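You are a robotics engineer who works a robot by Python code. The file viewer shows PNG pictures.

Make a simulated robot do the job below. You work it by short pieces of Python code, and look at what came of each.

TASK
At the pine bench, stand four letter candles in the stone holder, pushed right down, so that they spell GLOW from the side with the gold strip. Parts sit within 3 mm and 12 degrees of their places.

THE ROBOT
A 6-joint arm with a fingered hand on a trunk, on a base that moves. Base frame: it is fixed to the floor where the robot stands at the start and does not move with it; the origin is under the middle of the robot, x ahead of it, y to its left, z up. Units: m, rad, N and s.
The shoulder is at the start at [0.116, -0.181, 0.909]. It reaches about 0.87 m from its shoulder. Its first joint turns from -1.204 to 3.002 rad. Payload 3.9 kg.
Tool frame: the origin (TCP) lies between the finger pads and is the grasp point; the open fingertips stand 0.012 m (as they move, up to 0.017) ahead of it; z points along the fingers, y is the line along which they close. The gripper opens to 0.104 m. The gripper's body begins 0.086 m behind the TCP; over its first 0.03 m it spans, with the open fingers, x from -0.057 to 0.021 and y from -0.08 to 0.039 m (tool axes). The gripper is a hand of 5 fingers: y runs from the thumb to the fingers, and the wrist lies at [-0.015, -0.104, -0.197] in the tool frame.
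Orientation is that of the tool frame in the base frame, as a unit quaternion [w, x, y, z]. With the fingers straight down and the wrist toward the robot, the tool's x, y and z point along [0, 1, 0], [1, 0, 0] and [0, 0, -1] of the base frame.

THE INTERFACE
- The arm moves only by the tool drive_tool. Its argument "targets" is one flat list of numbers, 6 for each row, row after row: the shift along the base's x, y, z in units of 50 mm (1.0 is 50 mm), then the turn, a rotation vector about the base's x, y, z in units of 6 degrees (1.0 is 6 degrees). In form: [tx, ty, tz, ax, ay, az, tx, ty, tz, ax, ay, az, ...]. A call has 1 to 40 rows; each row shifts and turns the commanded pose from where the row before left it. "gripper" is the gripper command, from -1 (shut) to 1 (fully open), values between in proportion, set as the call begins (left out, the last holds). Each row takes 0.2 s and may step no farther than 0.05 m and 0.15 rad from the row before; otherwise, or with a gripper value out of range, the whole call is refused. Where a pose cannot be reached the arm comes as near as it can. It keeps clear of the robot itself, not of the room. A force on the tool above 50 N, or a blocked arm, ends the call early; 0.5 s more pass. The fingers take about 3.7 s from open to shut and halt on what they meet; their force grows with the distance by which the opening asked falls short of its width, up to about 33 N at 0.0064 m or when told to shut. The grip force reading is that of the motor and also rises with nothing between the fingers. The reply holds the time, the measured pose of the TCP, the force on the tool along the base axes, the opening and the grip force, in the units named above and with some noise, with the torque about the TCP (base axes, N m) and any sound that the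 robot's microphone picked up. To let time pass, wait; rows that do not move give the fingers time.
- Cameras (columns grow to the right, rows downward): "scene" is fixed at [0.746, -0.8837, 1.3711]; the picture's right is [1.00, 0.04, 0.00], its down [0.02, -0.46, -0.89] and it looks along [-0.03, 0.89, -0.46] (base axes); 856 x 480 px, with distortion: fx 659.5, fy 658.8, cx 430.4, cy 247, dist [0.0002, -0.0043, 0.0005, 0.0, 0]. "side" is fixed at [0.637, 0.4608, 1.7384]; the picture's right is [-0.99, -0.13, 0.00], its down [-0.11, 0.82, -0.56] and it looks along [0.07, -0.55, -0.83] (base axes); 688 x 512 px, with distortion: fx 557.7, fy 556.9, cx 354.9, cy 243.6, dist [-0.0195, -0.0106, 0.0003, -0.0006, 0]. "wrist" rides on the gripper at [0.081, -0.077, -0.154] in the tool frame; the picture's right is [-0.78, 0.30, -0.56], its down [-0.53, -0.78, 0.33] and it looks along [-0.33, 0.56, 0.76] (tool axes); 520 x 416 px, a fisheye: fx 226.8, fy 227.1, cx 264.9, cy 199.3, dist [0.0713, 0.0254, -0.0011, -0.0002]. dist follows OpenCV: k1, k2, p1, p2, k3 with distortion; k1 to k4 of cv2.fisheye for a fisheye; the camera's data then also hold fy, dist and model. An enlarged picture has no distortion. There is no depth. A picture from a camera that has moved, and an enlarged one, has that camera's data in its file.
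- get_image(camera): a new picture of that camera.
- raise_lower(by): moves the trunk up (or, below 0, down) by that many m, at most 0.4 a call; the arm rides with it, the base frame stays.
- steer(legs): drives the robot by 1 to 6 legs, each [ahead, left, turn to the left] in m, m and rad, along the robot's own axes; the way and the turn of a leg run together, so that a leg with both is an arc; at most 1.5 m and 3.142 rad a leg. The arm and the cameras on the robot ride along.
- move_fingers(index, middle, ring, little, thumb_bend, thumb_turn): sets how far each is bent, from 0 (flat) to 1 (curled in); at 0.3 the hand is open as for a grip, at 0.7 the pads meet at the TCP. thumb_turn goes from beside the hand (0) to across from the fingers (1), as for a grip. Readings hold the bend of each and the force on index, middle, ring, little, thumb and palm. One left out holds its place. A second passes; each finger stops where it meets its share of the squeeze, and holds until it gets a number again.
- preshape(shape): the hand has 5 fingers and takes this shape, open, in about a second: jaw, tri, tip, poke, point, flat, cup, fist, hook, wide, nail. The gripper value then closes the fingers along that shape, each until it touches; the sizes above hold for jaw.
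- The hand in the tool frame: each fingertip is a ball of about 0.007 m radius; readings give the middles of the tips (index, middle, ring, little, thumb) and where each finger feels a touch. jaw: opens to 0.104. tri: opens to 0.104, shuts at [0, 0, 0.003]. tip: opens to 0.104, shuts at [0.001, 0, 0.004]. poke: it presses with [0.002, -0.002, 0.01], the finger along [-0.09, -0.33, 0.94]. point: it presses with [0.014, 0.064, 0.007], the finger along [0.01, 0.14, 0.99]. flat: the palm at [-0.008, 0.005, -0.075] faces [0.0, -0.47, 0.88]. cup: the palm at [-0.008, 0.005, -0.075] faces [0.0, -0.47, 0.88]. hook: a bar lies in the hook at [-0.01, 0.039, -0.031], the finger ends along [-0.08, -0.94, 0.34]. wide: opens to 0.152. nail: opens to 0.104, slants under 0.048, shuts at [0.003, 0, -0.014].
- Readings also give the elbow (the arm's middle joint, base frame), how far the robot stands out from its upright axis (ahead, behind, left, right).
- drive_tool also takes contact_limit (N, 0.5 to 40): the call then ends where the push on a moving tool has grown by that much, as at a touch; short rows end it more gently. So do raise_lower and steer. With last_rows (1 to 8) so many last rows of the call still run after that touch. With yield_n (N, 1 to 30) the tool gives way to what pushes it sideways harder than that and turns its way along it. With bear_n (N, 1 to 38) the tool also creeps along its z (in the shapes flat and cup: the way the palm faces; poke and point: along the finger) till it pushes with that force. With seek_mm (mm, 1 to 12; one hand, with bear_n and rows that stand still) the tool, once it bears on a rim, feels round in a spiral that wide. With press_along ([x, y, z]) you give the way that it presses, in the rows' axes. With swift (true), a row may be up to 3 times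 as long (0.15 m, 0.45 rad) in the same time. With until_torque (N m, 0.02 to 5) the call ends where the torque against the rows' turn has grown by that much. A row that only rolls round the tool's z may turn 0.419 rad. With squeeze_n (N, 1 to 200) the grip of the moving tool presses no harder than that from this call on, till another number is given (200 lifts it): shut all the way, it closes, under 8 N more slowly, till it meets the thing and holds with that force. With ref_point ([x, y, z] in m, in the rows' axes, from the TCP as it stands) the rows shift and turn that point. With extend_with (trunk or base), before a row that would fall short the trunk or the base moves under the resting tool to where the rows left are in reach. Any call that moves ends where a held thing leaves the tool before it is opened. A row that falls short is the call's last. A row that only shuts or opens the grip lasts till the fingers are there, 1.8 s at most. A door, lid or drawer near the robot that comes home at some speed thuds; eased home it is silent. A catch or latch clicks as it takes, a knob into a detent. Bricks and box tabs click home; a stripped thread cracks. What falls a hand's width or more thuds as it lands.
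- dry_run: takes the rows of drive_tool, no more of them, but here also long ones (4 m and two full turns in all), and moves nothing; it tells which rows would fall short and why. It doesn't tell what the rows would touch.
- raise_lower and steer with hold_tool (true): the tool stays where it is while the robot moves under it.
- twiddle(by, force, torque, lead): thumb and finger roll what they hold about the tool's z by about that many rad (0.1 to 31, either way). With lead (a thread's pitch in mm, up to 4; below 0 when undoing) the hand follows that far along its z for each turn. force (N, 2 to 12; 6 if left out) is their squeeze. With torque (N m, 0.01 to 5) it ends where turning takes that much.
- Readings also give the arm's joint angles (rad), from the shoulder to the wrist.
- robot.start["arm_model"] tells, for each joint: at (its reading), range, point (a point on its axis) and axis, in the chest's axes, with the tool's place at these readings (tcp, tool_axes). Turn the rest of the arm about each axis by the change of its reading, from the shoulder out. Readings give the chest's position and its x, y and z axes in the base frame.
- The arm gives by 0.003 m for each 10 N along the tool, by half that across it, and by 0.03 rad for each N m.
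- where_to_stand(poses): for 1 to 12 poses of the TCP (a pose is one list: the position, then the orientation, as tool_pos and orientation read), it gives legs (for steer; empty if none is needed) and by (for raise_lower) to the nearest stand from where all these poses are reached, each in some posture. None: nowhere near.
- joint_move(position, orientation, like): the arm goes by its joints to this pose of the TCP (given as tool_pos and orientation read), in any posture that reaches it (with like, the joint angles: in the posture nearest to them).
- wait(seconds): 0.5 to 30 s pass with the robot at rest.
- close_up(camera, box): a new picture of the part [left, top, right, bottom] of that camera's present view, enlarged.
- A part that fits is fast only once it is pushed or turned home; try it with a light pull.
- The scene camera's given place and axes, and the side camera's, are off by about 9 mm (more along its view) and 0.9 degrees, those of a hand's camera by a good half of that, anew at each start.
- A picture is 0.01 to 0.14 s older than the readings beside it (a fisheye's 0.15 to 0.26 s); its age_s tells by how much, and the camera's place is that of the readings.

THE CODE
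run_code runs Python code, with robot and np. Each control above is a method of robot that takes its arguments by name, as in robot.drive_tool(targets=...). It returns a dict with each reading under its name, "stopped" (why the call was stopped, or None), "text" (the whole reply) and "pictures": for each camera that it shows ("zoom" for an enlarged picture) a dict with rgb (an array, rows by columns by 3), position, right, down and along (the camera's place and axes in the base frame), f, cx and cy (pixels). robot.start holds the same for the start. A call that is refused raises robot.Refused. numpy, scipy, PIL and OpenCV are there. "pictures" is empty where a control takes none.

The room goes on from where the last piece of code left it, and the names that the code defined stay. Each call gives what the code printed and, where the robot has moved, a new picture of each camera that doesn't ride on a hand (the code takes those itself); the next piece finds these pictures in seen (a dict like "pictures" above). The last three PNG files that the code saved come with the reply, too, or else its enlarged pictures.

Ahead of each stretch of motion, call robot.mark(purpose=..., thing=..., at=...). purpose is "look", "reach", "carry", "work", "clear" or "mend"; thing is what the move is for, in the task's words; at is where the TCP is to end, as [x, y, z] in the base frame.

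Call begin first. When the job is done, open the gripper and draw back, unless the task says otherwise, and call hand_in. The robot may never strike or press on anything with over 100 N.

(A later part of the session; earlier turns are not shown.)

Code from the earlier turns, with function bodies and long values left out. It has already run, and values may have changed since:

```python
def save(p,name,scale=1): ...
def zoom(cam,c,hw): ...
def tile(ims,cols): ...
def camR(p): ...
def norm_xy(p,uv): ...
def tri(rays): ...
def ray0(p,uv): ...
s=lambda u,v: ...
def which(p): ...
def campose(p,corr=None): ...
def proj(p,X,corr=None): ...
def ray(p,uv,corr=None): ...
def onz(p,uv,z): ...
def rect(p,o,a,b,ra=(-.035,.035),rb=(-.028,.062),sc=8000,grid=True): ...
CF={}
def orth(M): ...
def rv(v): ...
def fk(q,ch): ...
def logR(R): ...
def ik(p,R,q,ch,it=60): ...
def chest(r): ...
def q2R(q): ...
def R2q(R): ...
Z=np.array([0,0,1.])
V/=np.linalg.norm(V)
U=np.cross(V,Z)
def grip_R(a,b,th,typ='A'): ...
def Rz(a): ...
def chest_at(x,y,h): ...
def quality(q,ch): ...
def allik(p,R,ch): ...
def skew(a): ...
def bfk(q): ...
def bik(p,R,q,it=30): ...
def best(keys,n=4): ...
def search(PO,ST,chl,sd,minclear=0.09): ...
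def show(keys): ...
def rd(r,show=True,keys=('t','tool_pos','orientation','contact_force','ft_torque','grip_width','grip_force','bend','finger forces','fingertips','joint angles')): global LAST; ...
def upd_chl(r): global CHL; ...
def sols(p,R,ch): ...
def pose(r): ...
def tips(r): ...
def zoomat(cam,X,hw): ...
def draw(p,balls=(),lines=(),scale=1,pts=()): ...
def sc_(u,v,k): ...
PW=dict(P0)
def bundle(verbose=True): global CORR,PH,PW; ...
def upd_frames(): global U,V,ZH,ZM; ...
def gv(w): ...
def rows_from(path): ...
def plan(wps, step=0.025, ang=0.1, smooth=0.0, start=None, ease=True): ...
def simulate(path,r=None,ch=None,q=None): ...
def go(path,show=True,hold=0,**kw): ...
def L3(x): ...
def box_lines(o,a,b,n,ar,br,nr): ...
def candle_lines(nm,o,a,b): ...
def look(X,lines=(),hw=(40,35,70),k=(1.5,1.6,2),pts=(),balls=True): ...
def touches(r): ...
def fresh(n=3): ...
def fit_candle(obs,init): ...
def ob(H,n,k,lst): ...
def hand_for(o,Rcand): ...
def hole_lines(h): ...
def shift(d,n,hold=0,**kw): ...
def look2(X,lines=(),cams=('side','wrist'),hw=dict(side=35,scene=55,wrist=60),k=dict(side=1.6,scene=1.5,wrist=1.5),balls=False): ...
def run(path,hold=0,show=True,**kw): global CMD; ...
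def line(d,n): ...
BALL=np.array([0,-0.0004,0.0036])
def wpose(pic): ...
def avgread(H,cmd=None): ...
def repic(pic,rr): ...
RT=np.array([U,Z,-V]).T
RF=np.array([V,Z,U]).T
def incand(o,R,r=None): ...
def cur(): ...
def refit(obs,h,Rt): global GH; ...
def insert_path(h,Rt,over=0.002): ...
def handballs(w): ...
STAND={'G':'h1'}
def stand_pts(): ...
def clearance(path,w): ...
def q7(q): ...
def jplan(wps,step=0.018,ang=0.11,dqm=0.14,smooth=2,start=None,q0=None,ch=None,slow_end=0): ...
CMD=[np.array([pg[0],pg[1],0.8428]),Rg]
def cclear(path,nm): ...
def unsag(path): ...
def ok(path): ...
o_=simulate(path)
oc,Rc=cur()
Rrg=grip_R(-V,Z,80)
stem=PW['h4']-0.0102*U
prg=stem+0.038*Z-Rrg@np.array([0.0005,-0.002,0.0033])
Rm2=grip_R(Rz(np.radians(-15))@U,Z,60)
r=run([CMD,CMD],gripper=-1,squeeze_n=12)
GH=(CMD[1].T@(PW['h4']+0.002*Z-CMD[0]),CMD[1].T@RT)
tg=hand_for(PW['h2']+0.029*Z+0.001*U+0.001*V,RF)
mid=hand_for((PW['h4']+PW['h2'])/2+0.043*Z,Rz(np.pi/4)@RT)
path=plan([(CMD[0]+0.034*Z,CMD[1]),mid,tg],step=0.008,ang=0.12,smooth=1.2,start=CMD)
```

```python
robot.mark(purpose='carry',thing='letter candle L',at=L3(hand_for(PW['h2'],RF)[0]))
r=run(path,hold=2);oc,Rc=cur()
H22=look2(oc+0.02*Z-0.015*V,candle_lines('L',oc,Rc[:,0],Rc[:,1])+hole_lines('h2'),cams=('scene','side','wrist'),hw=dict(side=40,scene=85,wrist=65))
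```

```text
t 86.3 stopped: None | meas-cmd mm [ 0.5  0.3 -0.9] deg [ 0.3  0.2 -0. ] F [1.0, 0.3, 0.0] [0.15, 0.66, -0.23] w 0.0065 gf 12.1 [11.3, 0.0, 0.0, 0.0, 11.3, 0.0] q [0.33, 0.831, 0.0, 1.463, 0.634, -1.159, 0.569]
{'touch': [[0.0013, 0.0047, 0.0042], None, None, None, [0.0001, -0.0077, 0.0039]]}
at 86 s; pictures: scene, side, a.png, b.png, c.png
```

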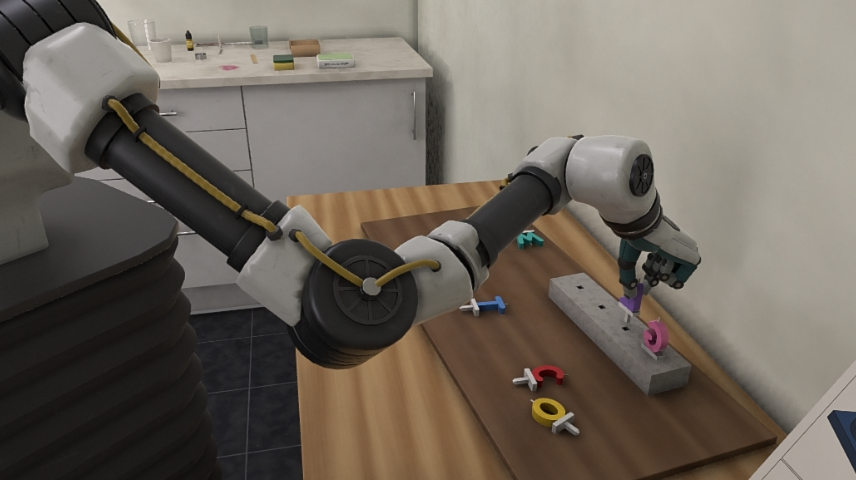

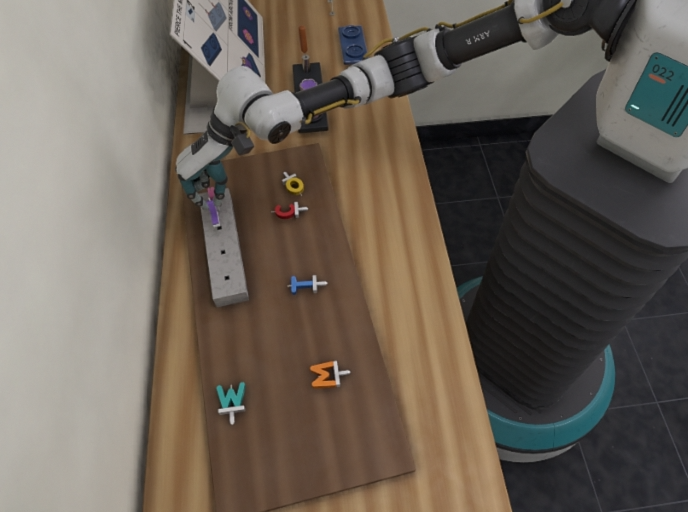

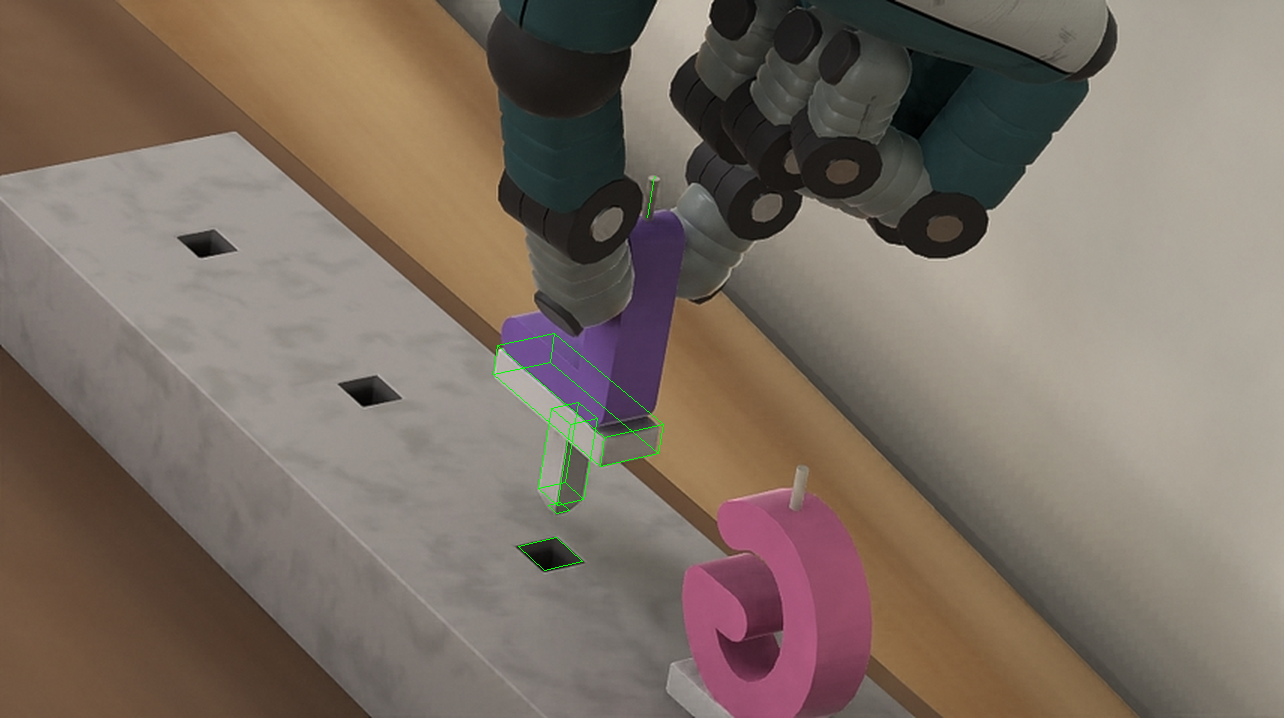

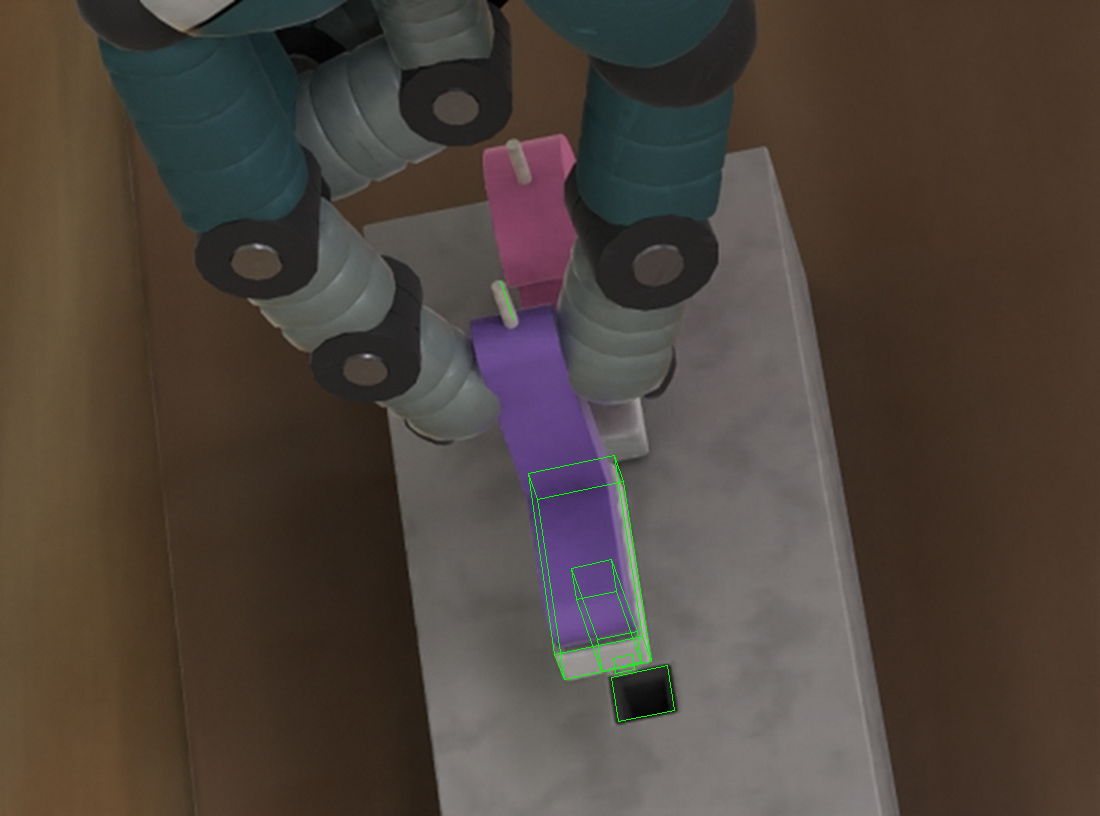

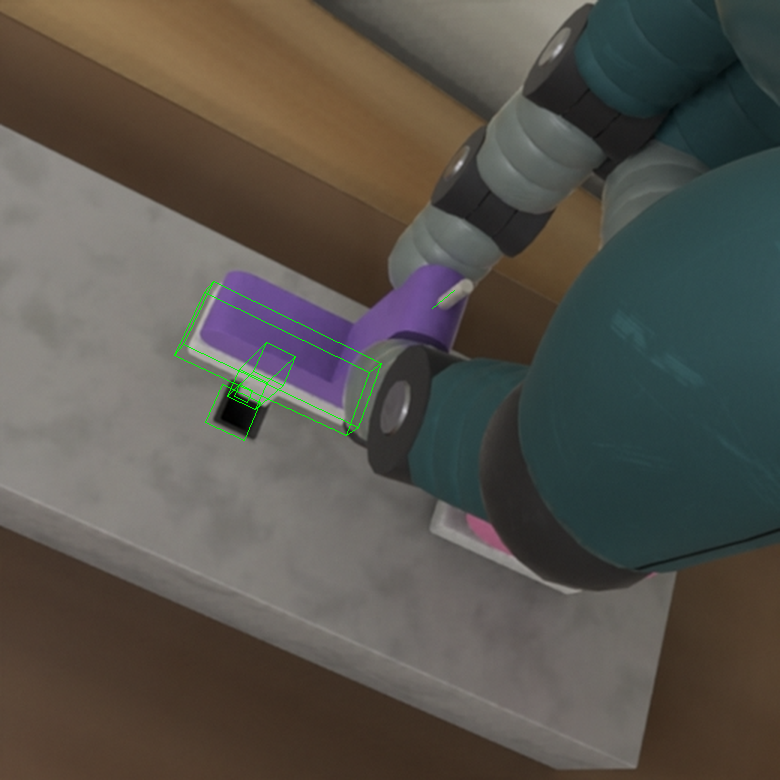

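```python
path=insert_path('h2',RF,over=0.004)
r=run(path,hold=2,contact_limit=9)
H23=look2(PW['h2']+0.03*Z-0.015*V,candle_lines('L',PW['h2'],V,Z)+candle_lines('G',PW['h1'],V,Z),cams=('scene',),hw=dict(side=35,scene=80,wrist=60))
```

```text
t 90.5 stopped: None | meas-cmd mm [0.3 1.5 3.3] deg [0.1 0.  0.1] F [-1.2, 0.3, 6.3] [-1.01, -0.18, 6.21] w 0.0069 gf 12.0 [11.7, 0.0, 0.0, 0.1, 13.0, 0.0] q [0.323, 0.785, 0.0, 1.4, 0.599, -1.101, 0.534]
{'touch': [[0.0014, 0.0053, 0.0039], None, None, None, [-0.0002, -0.0073, 0.0029]]}
at 91 s; pictures: scene, side, a.png
```

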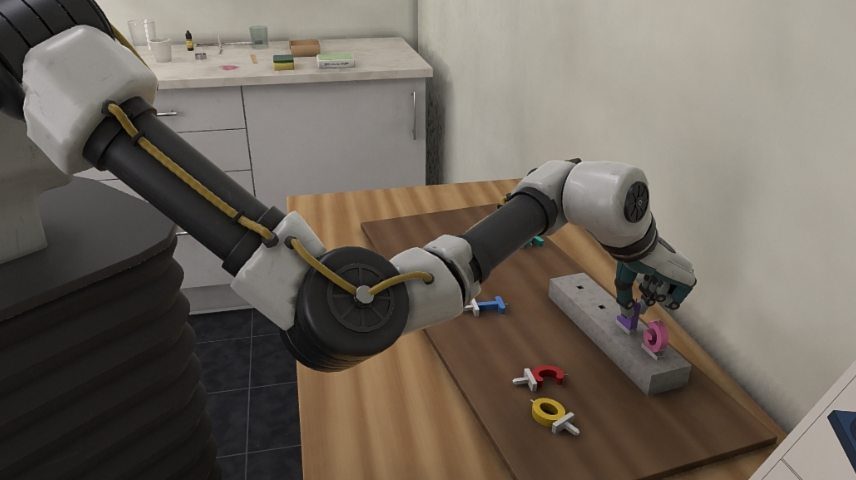

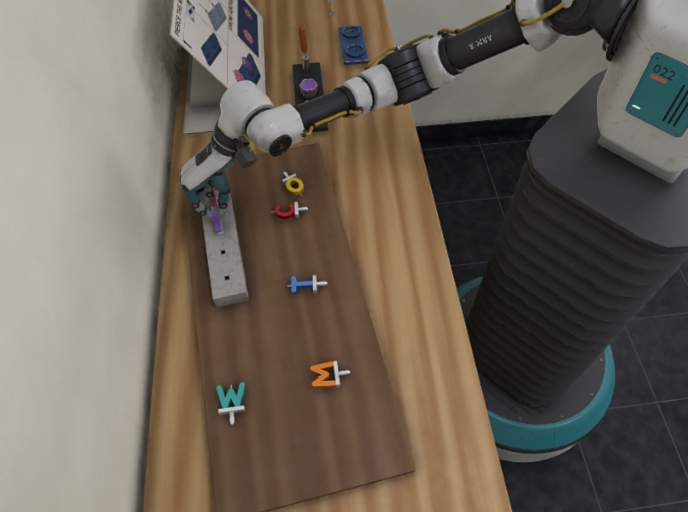

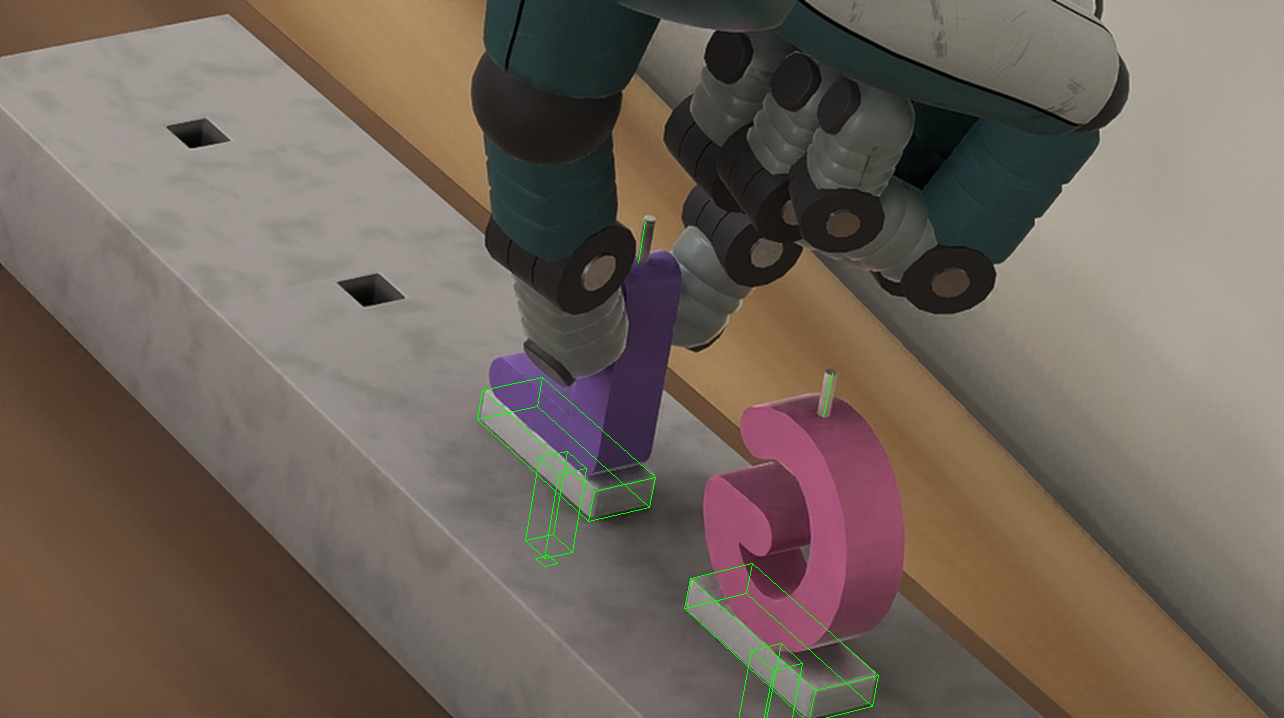

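```python
STAND['L']='h2'
o,a,b=CF['O'];RO=np.array([a,b,Z]).T;Rg=grip_R(a,b,45);cO=o+0.0258*b;cO[2]=ZM+0.008;pg=cO-Rg@np.array([0,-0.0003,0.0032])
st=[CMD[0]+0.004*Z,CMD[1]]
path=unsag(jplan([(st[0]+0.052*Z,st[1]),(pg+[0.0,0.015,0.06],Rg),(pg+0.017*Z,Rg)],step=0.016,dqm=0.12,start=st))
o_=simulate(path);clearance(path[:4],0.03);clearance(path[4:],0.046);assert ok(path) and min(x[2] for x in o_)>0.04
robot.mark(purpose='clear',thing='letter candle L',at=L3(st[0]))
r=run(line([0,0,0.004],3),gripper=gv(0.046))
robot.mark(purpose='reach',thing='letter candle O',at=L3(pg))
r=run(path,hold=2);incand(o,RO)
H24=look2(cO+0.008*Z,candle_lines('O',*CF['O']),cams=('scene','side','wrist'),balls=True,hw=dict(side=35,scene=70,wrist=65))
```

```text
rows 21 max err 0.0000 minsv 0.097 margin 0.56 min z of joints [1.    0.97  1.01  0.979] max nb [0.541 0.634 0.829 0.861] end q [-0.29  0.61  0.    1.88 -0.37 -1.22  0.36] max dq 0.09
clear mm: {'candles': (np.float64(6.6), (1, 17)), 'holder': (np.float64(27.8), (0, 17)), 'mat': (np.float64(73.0), (0, 18)), 'wall': (np.float64(77.2), (3, 19))}
clear mm: {'candles': (np.float64(12.4), (4, 16)), 'holder': (np.float64(48.3), (7, 16)), 'mat': (np.float64(24.9), (17, 18)), 'wall': (np.float64(71.3), (0, 18))}
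every row is in reach
t 91.6 stopped: None | meas-cmd mm [ 0.2 -0.1 -1. ] deg [-0.1  0.3  0.2] F [0.1, 0.3, -0.3] None w 0.0425 gf 0.1 [0.1, 0.1, 0.0, 0.0, 0.1, 0.0] q [0.318, 0.789, 0.0, 1.408, 0.6, -1.11, 0.541]
t 97.1 stopped: None | meas-cmd mm [0.7 1.1 0.7] deg [-0.1  0.2 -0. ] F [0.6, -0.1, 0.3] [0.36, 0.0, -0.1] w 0.0462 gf 0.1 [0.1, 0.0, 0.0, 0.0, 0.0, 0.1] q [-0.29, 0.607, 0.0, 1.887, -0.375, -1.229, 0.356]
tips [[31.4, 25.8, 19.4], [-29.7, 26.0, 19.7]] touch None
at 97 s; pictures: scene, side, a.png, b.png, c.png
```

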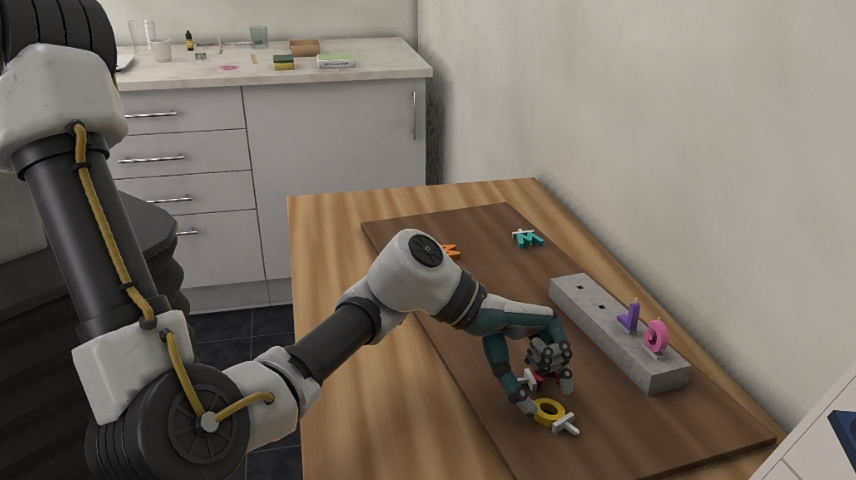

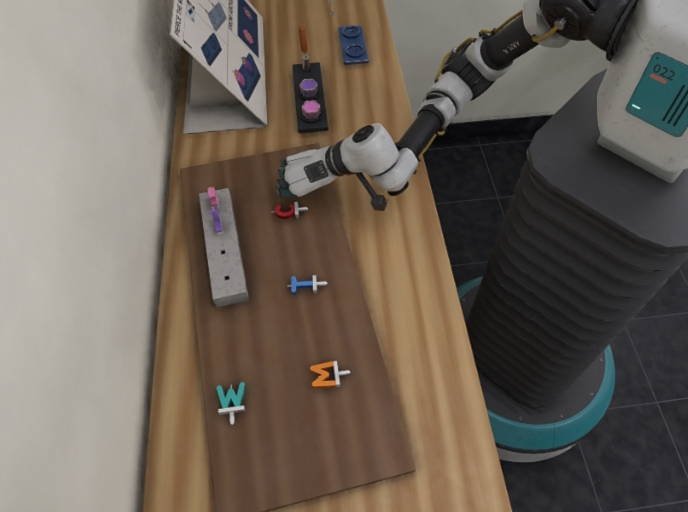

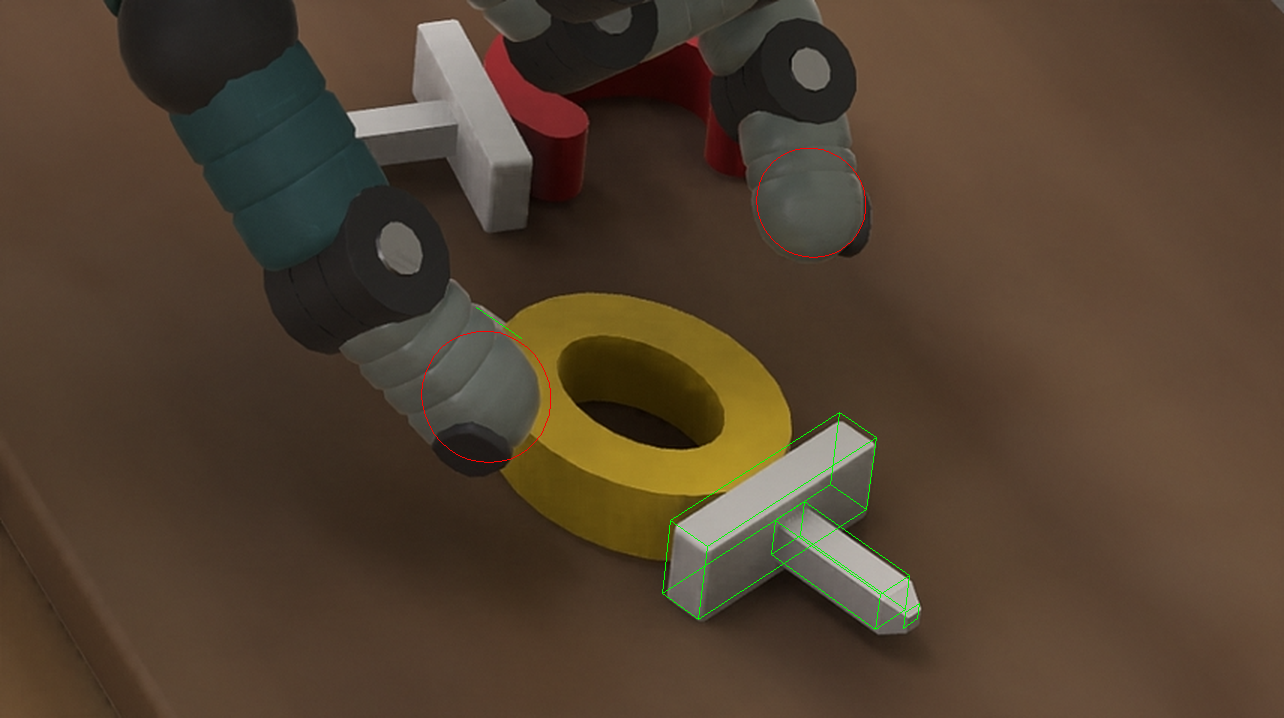

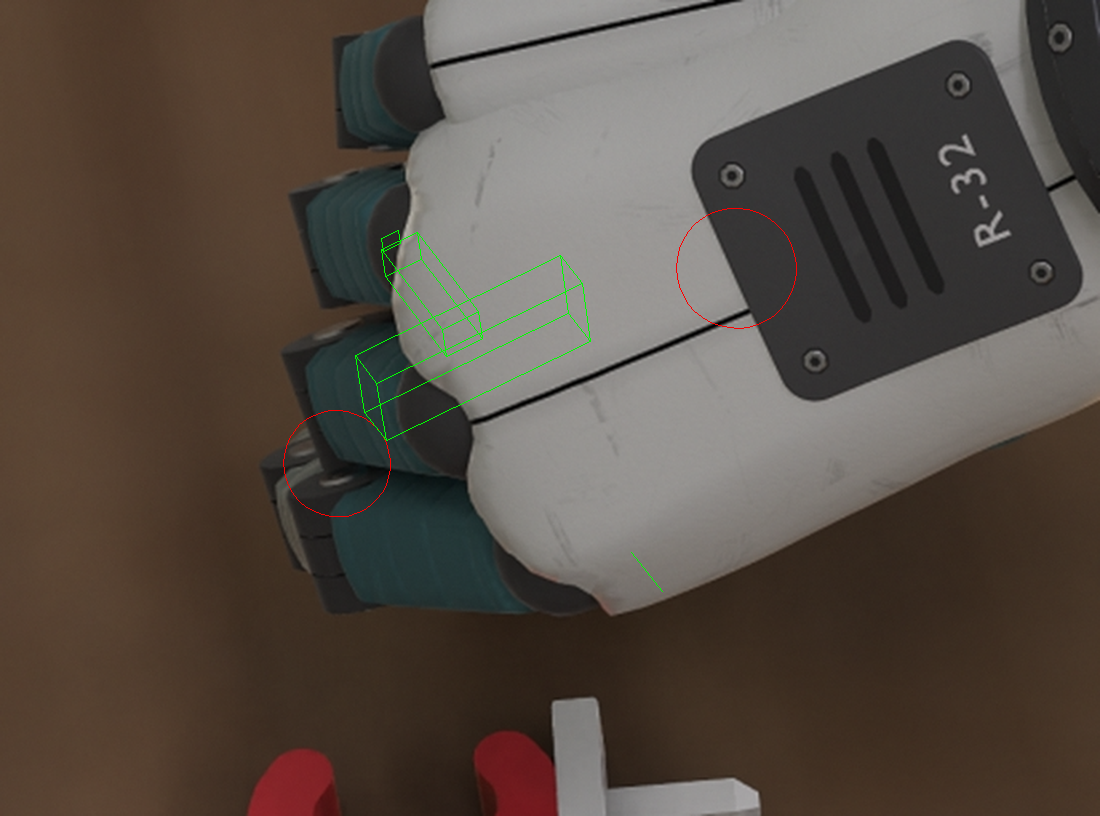

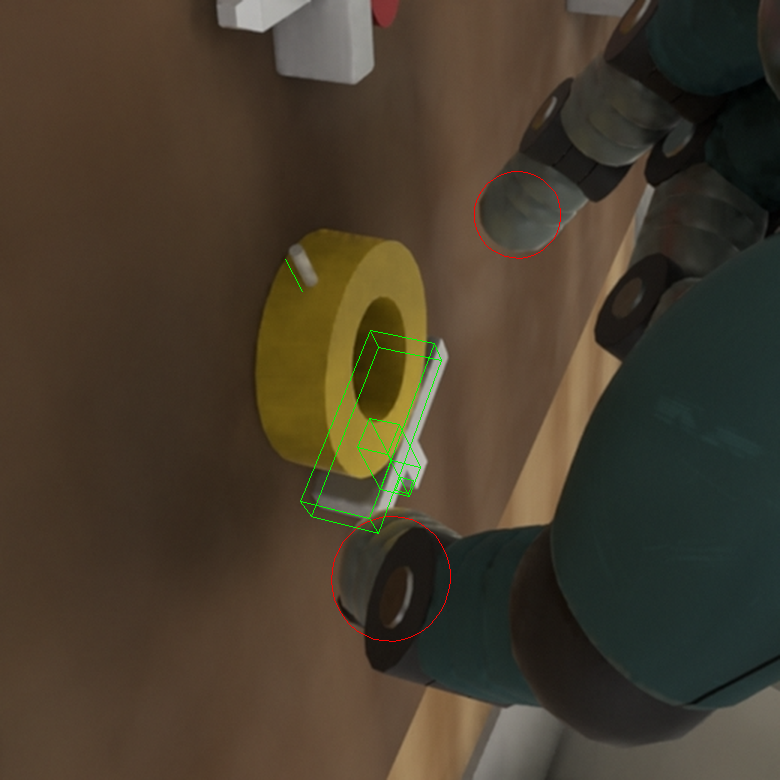

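```python
pg2=pg-0.0005*b;print(pg2)
path=[CMD]+[(pg2+z*Z,Rg) for z in (0.012,0.007,0.004,0.002,0.001,0)]
r=run(path,contact_limit=4);incand(o,RO)
if r['stopped']: CMD=[np.array([pg2[0],pg2[1],max(pg2[2],CMD[0][2])]),Rg]
r=run([CMD,CMD],gripper=-1,squeeze_n=9);incand(o,RO)
H25=look2(cO,candle_lines('O',*CF['O']),cams=('scene','wrist'),balls=True,hw=dict(side=35,scene=60,wrist=60))
```

```text
[ 0.8609 -0.2625  0.843 ]
t 98.7 stopped: None | meas-cmd mm [ 0.2  2.2 -1.6] deg [-0.1  0.2 -0. ] F [0.4, -0.3, 1.0] None w 0.0462 gf 0.1 [0.5, 0.0, 0.1, 0.1, 0.5, 0.0] q [-0.283, 0.569, 0.0, 1.834, -0.412, -1.18, 0.36]
{'touch': [[0.0033, 0.0325, 0.012], None, None, None, [0.0027, -0.0346, 0.0126]]}
tips [[31.8, 26.4, 0.1], [-29.3, 26.6, 0.4]] touch [[34.4, 22.9, -8.2], [-32.7, 22.1, -8.0]]
t 100.2 stopped: None | meas-cmd mm [ 0.2  2.3 -1.5] deg [ 0.   0.  -0.1] F [0.5, -0.8, 2.4] [0.09, 0.19, 1.54] w 0.03 gf 4.0 [5.7, 0.0, 0.0, 0.0, 4.6, 0.1] q [-0.284, 0.569, 0.0, 1.834, -0.412, -1.18, 0.361]
{'touch': [[0.0011, 0.0165, 0.0068], None, None, None, [-0.0007, -0.0193, 0.0036]]}
tips [[23.0, 26.5, 0.5], [-22.2, 26.9, 0.0]] touch [[18.5, 25.1, -2.8], [-17.3, 26.1, 0.7]]
at 100 s; pictures: scene, side, a.png, c.png
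```

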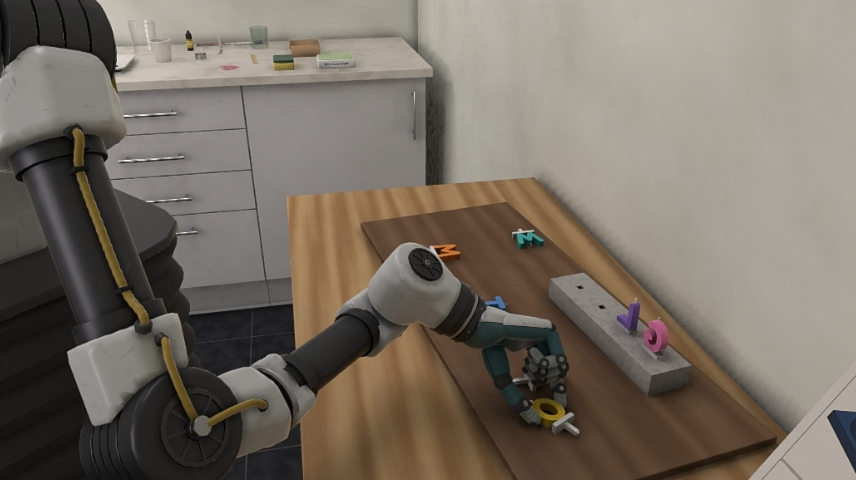

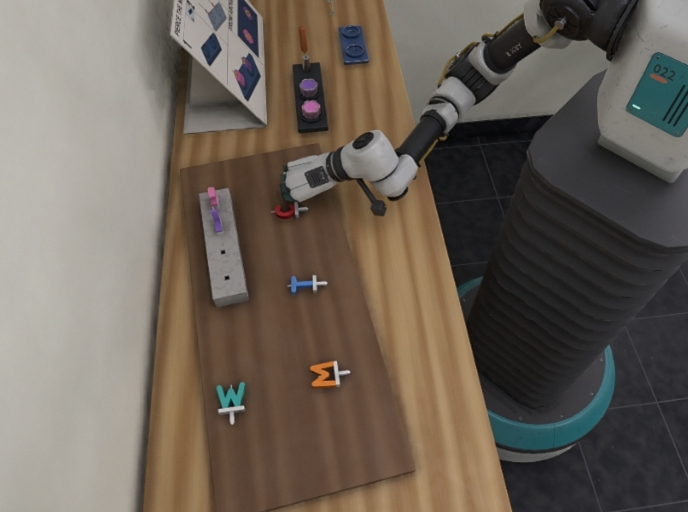

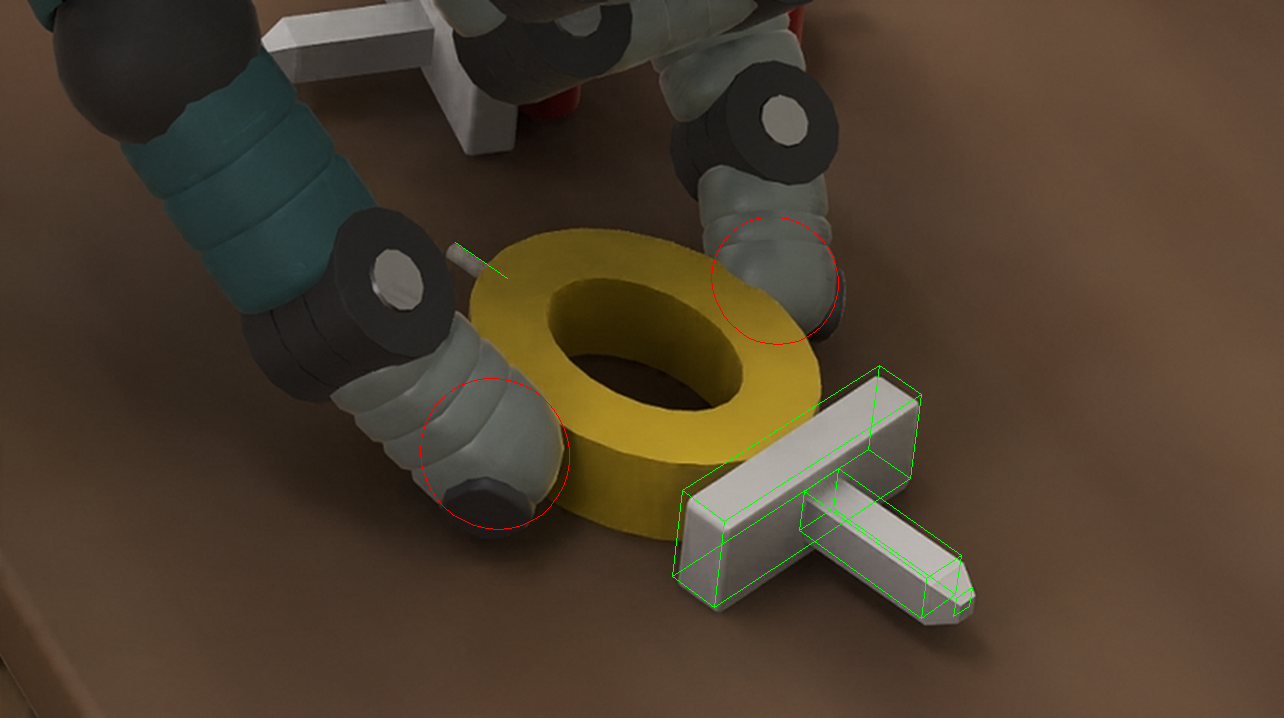

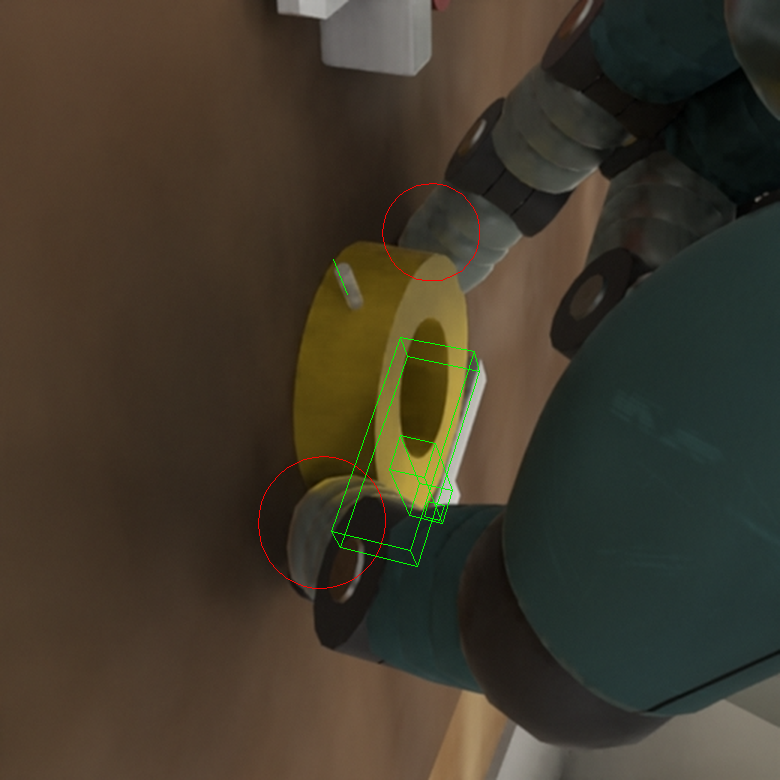

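```python
RB=np.array([-V,Z,-U]).T
GH=(Rg.T@(o-CMD[0]-0.0005*Z),Rg.T@RO)
tg=hand_for(PW['h3']+0.028*Z,RB)
path=unsag(jplan([(CMD[0]+[0,0.005,0.07],Rg),(tg[0]+0.035*Z-0.07*U-0.05*V,rv(0.75*logR(tg[1]@Rg.T))@Rg),(tg[0]+0.025*Z,tg[1]),tg],step=0.018,dqm=0.14,ang=0.12))
o_=simulate(path);clearance(path+[hand_for(PW['h3']-0.003*Z,RB)],0.03);clearance([hand_for(PW['h3'],RB)],0.044);cclear(path,'O');assert ok(path)
robot.mark(purpose='carry',thing='letter candle O',at=L3(hand_for(PW['h3'],RB)[0]))
r=run(path[:4]);oc,Rc=cur();incand(oc,Rc)
H26=look2(oc+0.025*Rc[:,1],candle_lines('O',oc,Rc[:,0],Rc[:,1]),cams=('scene',),hw=dict(side=35,scene=70,wrist=60))
```

```text
rows 27 max err 0.0000 minsv 0.088 margin 0.47 min z of joints [0.97  0.96  0.993 0.962] max nb [0.482 0.566 0.745 0.781] end q [ 0.49  0.22  0.    1.21 -0.74 -1.43  2.36] max dq 0.12
clear mm: {'candles': (np.float64(13.7), (28, 18)), 'holder': (np.float64(14.0), (28, 17)), 'mat': (np.float64(7.9), (0, 18)), 'wall': (np.float64(123.3), (26, 16))}
clear mm: {'candles': (np.float64(10.8), (0, 16)), 'holder': (np.float64(17.0), (0, 17)), 'mat': (np.float64(47.3), (0, 6)), 'wall': (np.float64(122.4), (0, 16))}
held candle: holder/mat/others mm
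 [[111 110 109 108 109 112 111 108 105 102  99  95  92  89  86  82  79  77  74  68  60  47  38  34  31  24  16   8]
 [  0  13  26  39  52  63  67  67  68  68  69  70  70  72  71  71  72  72  73  74  74  71  68  65  63  55  47  40]
 [141 138 136 135 134 134 131 127 122 117 110 105  99  94  90  85  80  76  71  63  54  40  30  29  38  39  35  31]]
every row is in reach
t 101.3 stopped: None | meas-cmd mm [ 0.2  1.8 -0.9] deg [-0.1  0.3 -0.2] F [0.3, -0.6, -0.5] None w 0.0306 gf 4.5 [3.2, 0.1, 0.0, 0.0, 3.1, 0.1] q [-0.284, 0.656, 0.0, 1.943, -0.326, -1.295, 0.353]
{'touch': [[-0.0003, 0.017, 0.0045], None, None, None, [0.0002, -0.0182, 0.0031]]}
tips [[22.6, 26.1, 1.4], [-23.2, 27.4, 1.9]] touch [[18.6, 25.3, 0.8], [-16.6, 26.8, 1.7]]
at 101 s; pictures: scene, side, a.png
```

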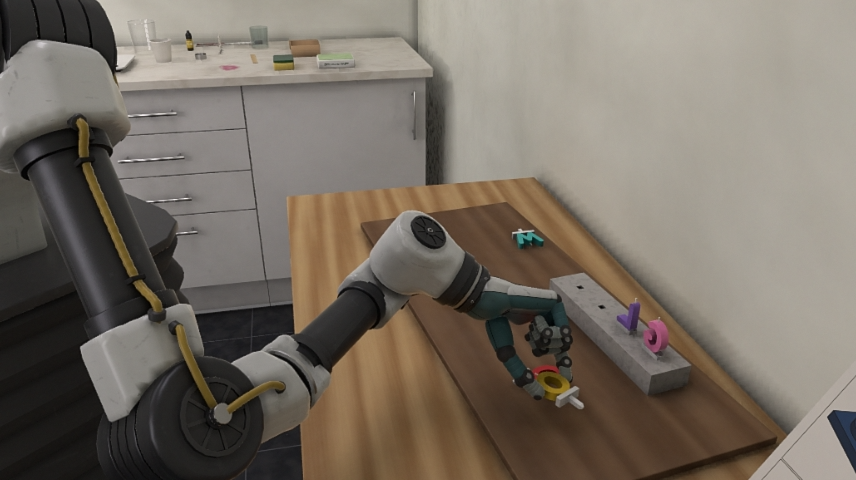

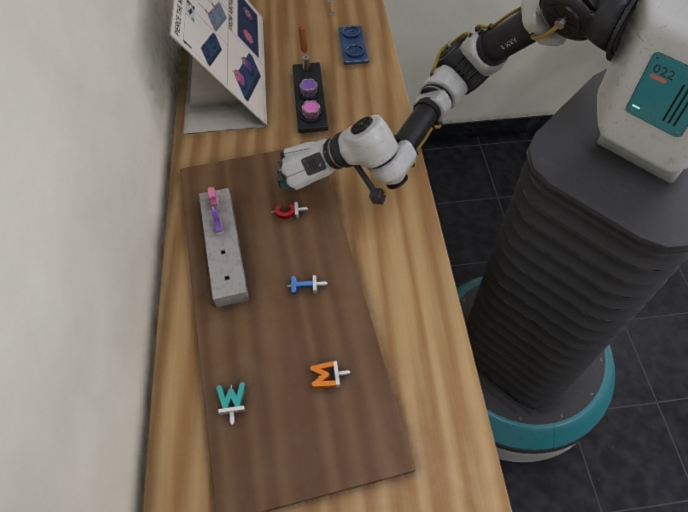

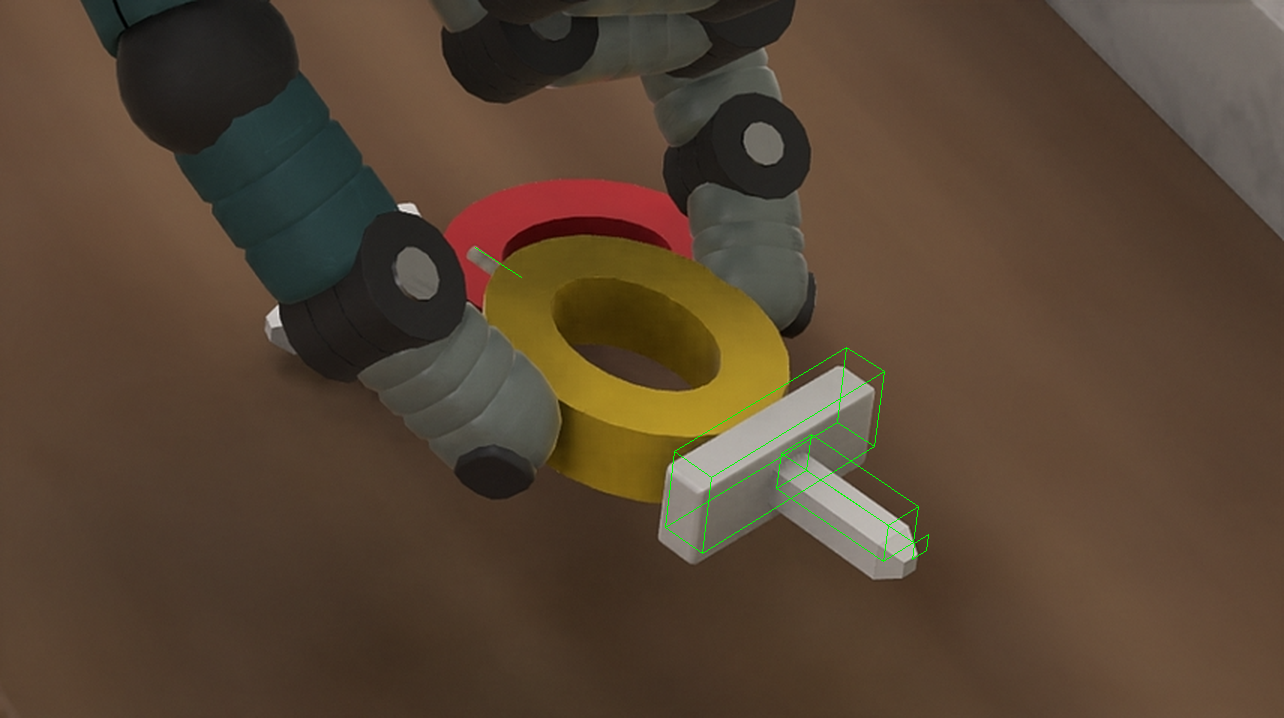

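```python
r=run(path[3:],hold=2);oc,Rc=cur()
H27=look2(oc+0.012*Z,candle_lines('O',oc,Rc[:,0],Rc[:,1])+hole_lines('h3'),cams=('scene','side','wrist'),hw=dict(side=38,scene=70,wrist=65))
```

```text
t 107.4 stopped: None | meas-cmd mm [ 0.2  0.8 -1.1] deg [-0.2 -0.   0.2] F [0.0, 0.1, -0.8] [-0.04, -0.19, -0.02] w 0.0284 gf 4.6 [3.4, 0.0, 0.1, 0.1, 3.3, 0.1] q [0.471, 0.22, 0.0, 1.236, -0.744, -1.438, 2.354]
{'touch': [[0.0003, 0.0159, 0.0035], None, None, None, [-0.0003, -0.0183, 0.0036]]}
at 107 s; pictures: scene, side, a.png, b.png, c.png
```

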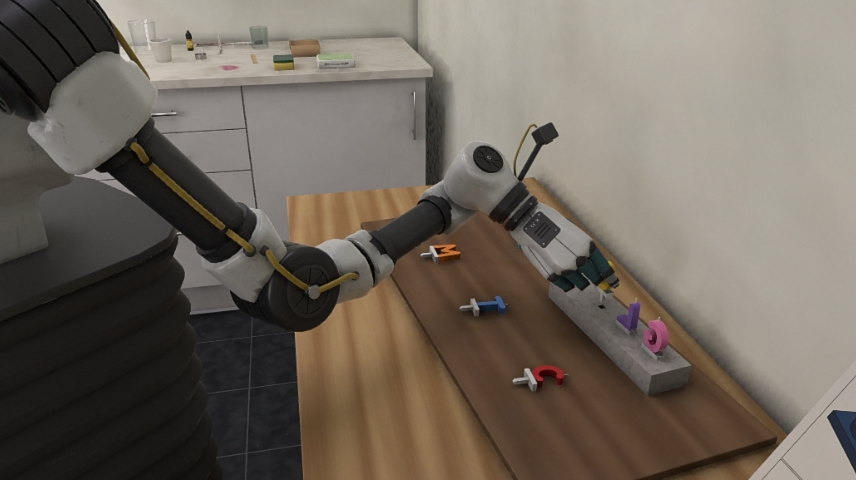

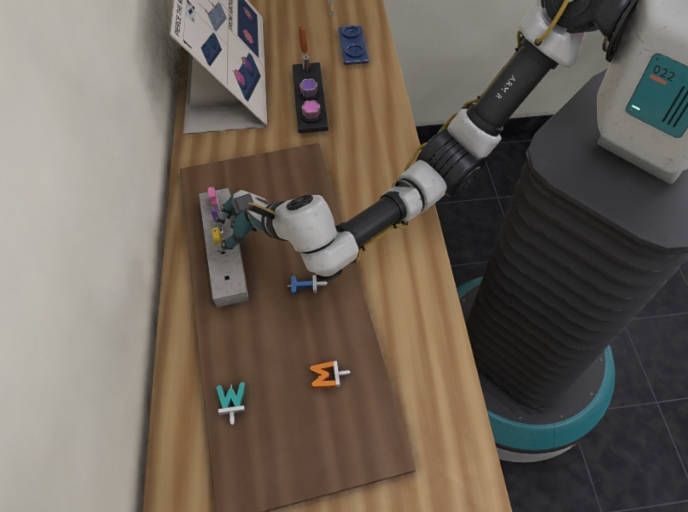

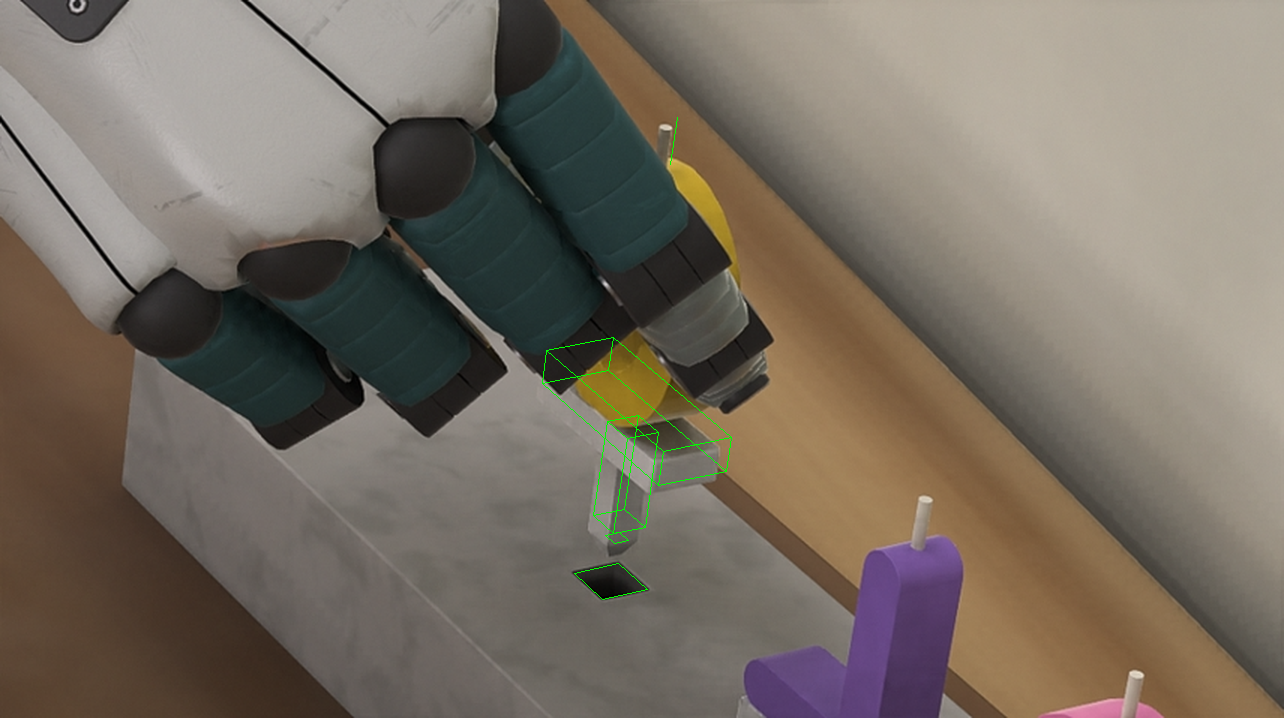

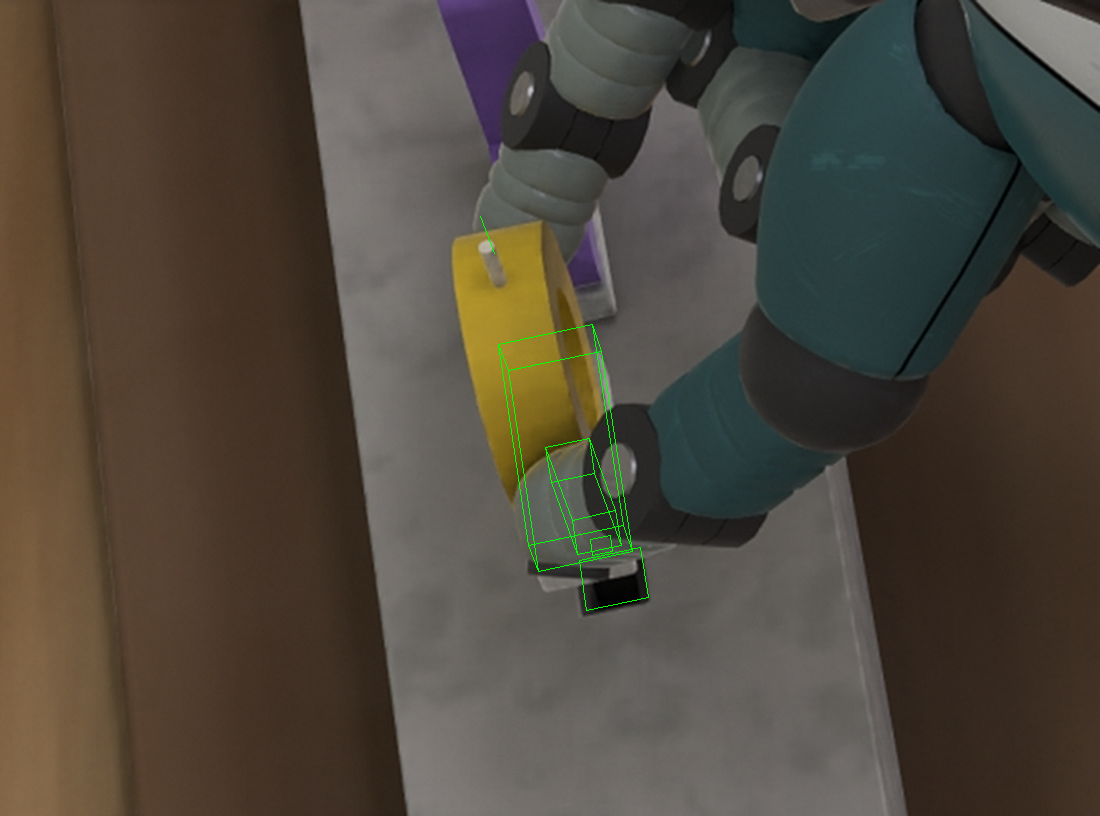

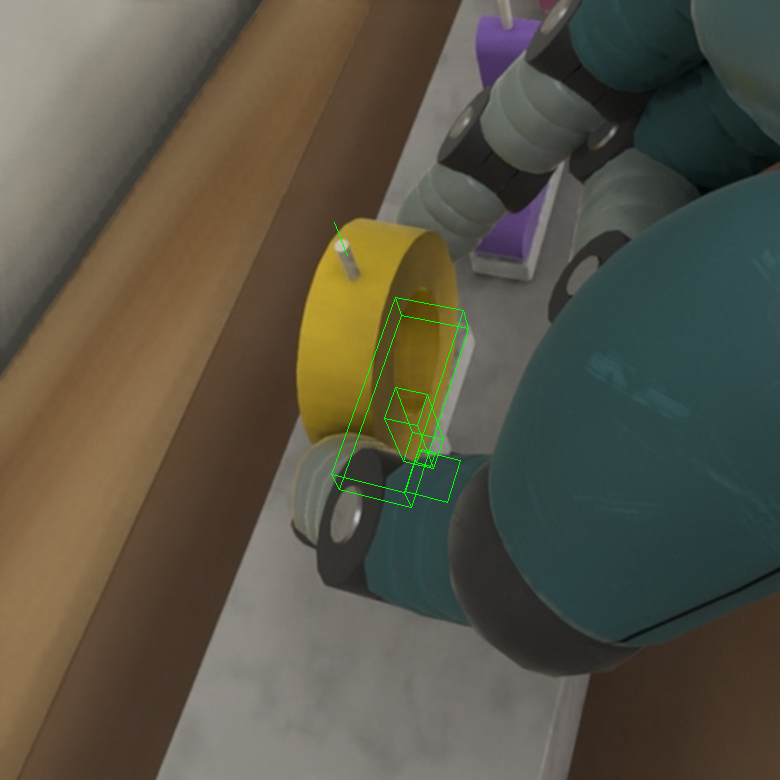

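```python
obs=ob(H27,'a',1.5,[((16,6,6),(654,461)),((16,0,6),(649,493)),((16,6,-6),(721,447)),((16,0,-6),(716,480)),((0,54,0),(665,127)),((0,-20,0),(616,550)),((-16,0,6),(538,394))])+ob(H27,'b',1.6,[((0,54,0),(486,247)),((-16,0,-6),(543,591)),((-16,0,6),(637,572))])
oc,Rc=refit(obs,'h3',RB)
assert np.linalg.norm((oc-PW['h3'])[:2])<0.003 and np.linalg.norm(logR(RB.T@Rc))<0.06
r=run(insert_path('h3',RB,over=0.002),hold=2,contact_limit=5)
H28=look2(PW['h3']+0.02*Z,candle_lines('O',PW['h3'],V,Z),cams=('scene',),hw=dict(side=35,scene=70,wrist=60))
```

```text
fit res mm [0.27 0.13 0.25 0.34 0.38 0.57 0.43 0.35 0.23 0.24]
origin (U,V,Z) mm [-0.   1.1 25.3] tip [-0.   0.6  5.3] rot [ 0.  -1.5  1.6]
tips [[22.6, 26.0, 1.2], [-22.2, 26.6, 3.1]] touch [[17.5, 26.5, 1.0], [-16.7, 26.8, 2.4]]
t 111.5 stopped: None | meas-cmd mm [-0.6  0.7 -0.3] deg [0.1 0.  0. ] F [-1.0, 0.4, 2.6] [0.04, 0.18, 2.54] w 0.0298 gf 9.0 [8.1, 0.0, 0.0, 0.1, 8.4, 0.0] q [0.44, 0.23, 0.0, 1.208, -0.71, -1.367, 2.396]
{'touch': [[-0.0007, 0.0161, 0.0036], None, None, None, [-0.0003, -0.0182, 0.0029]]}
at 111 s; pictures: scene, side, a.png
```

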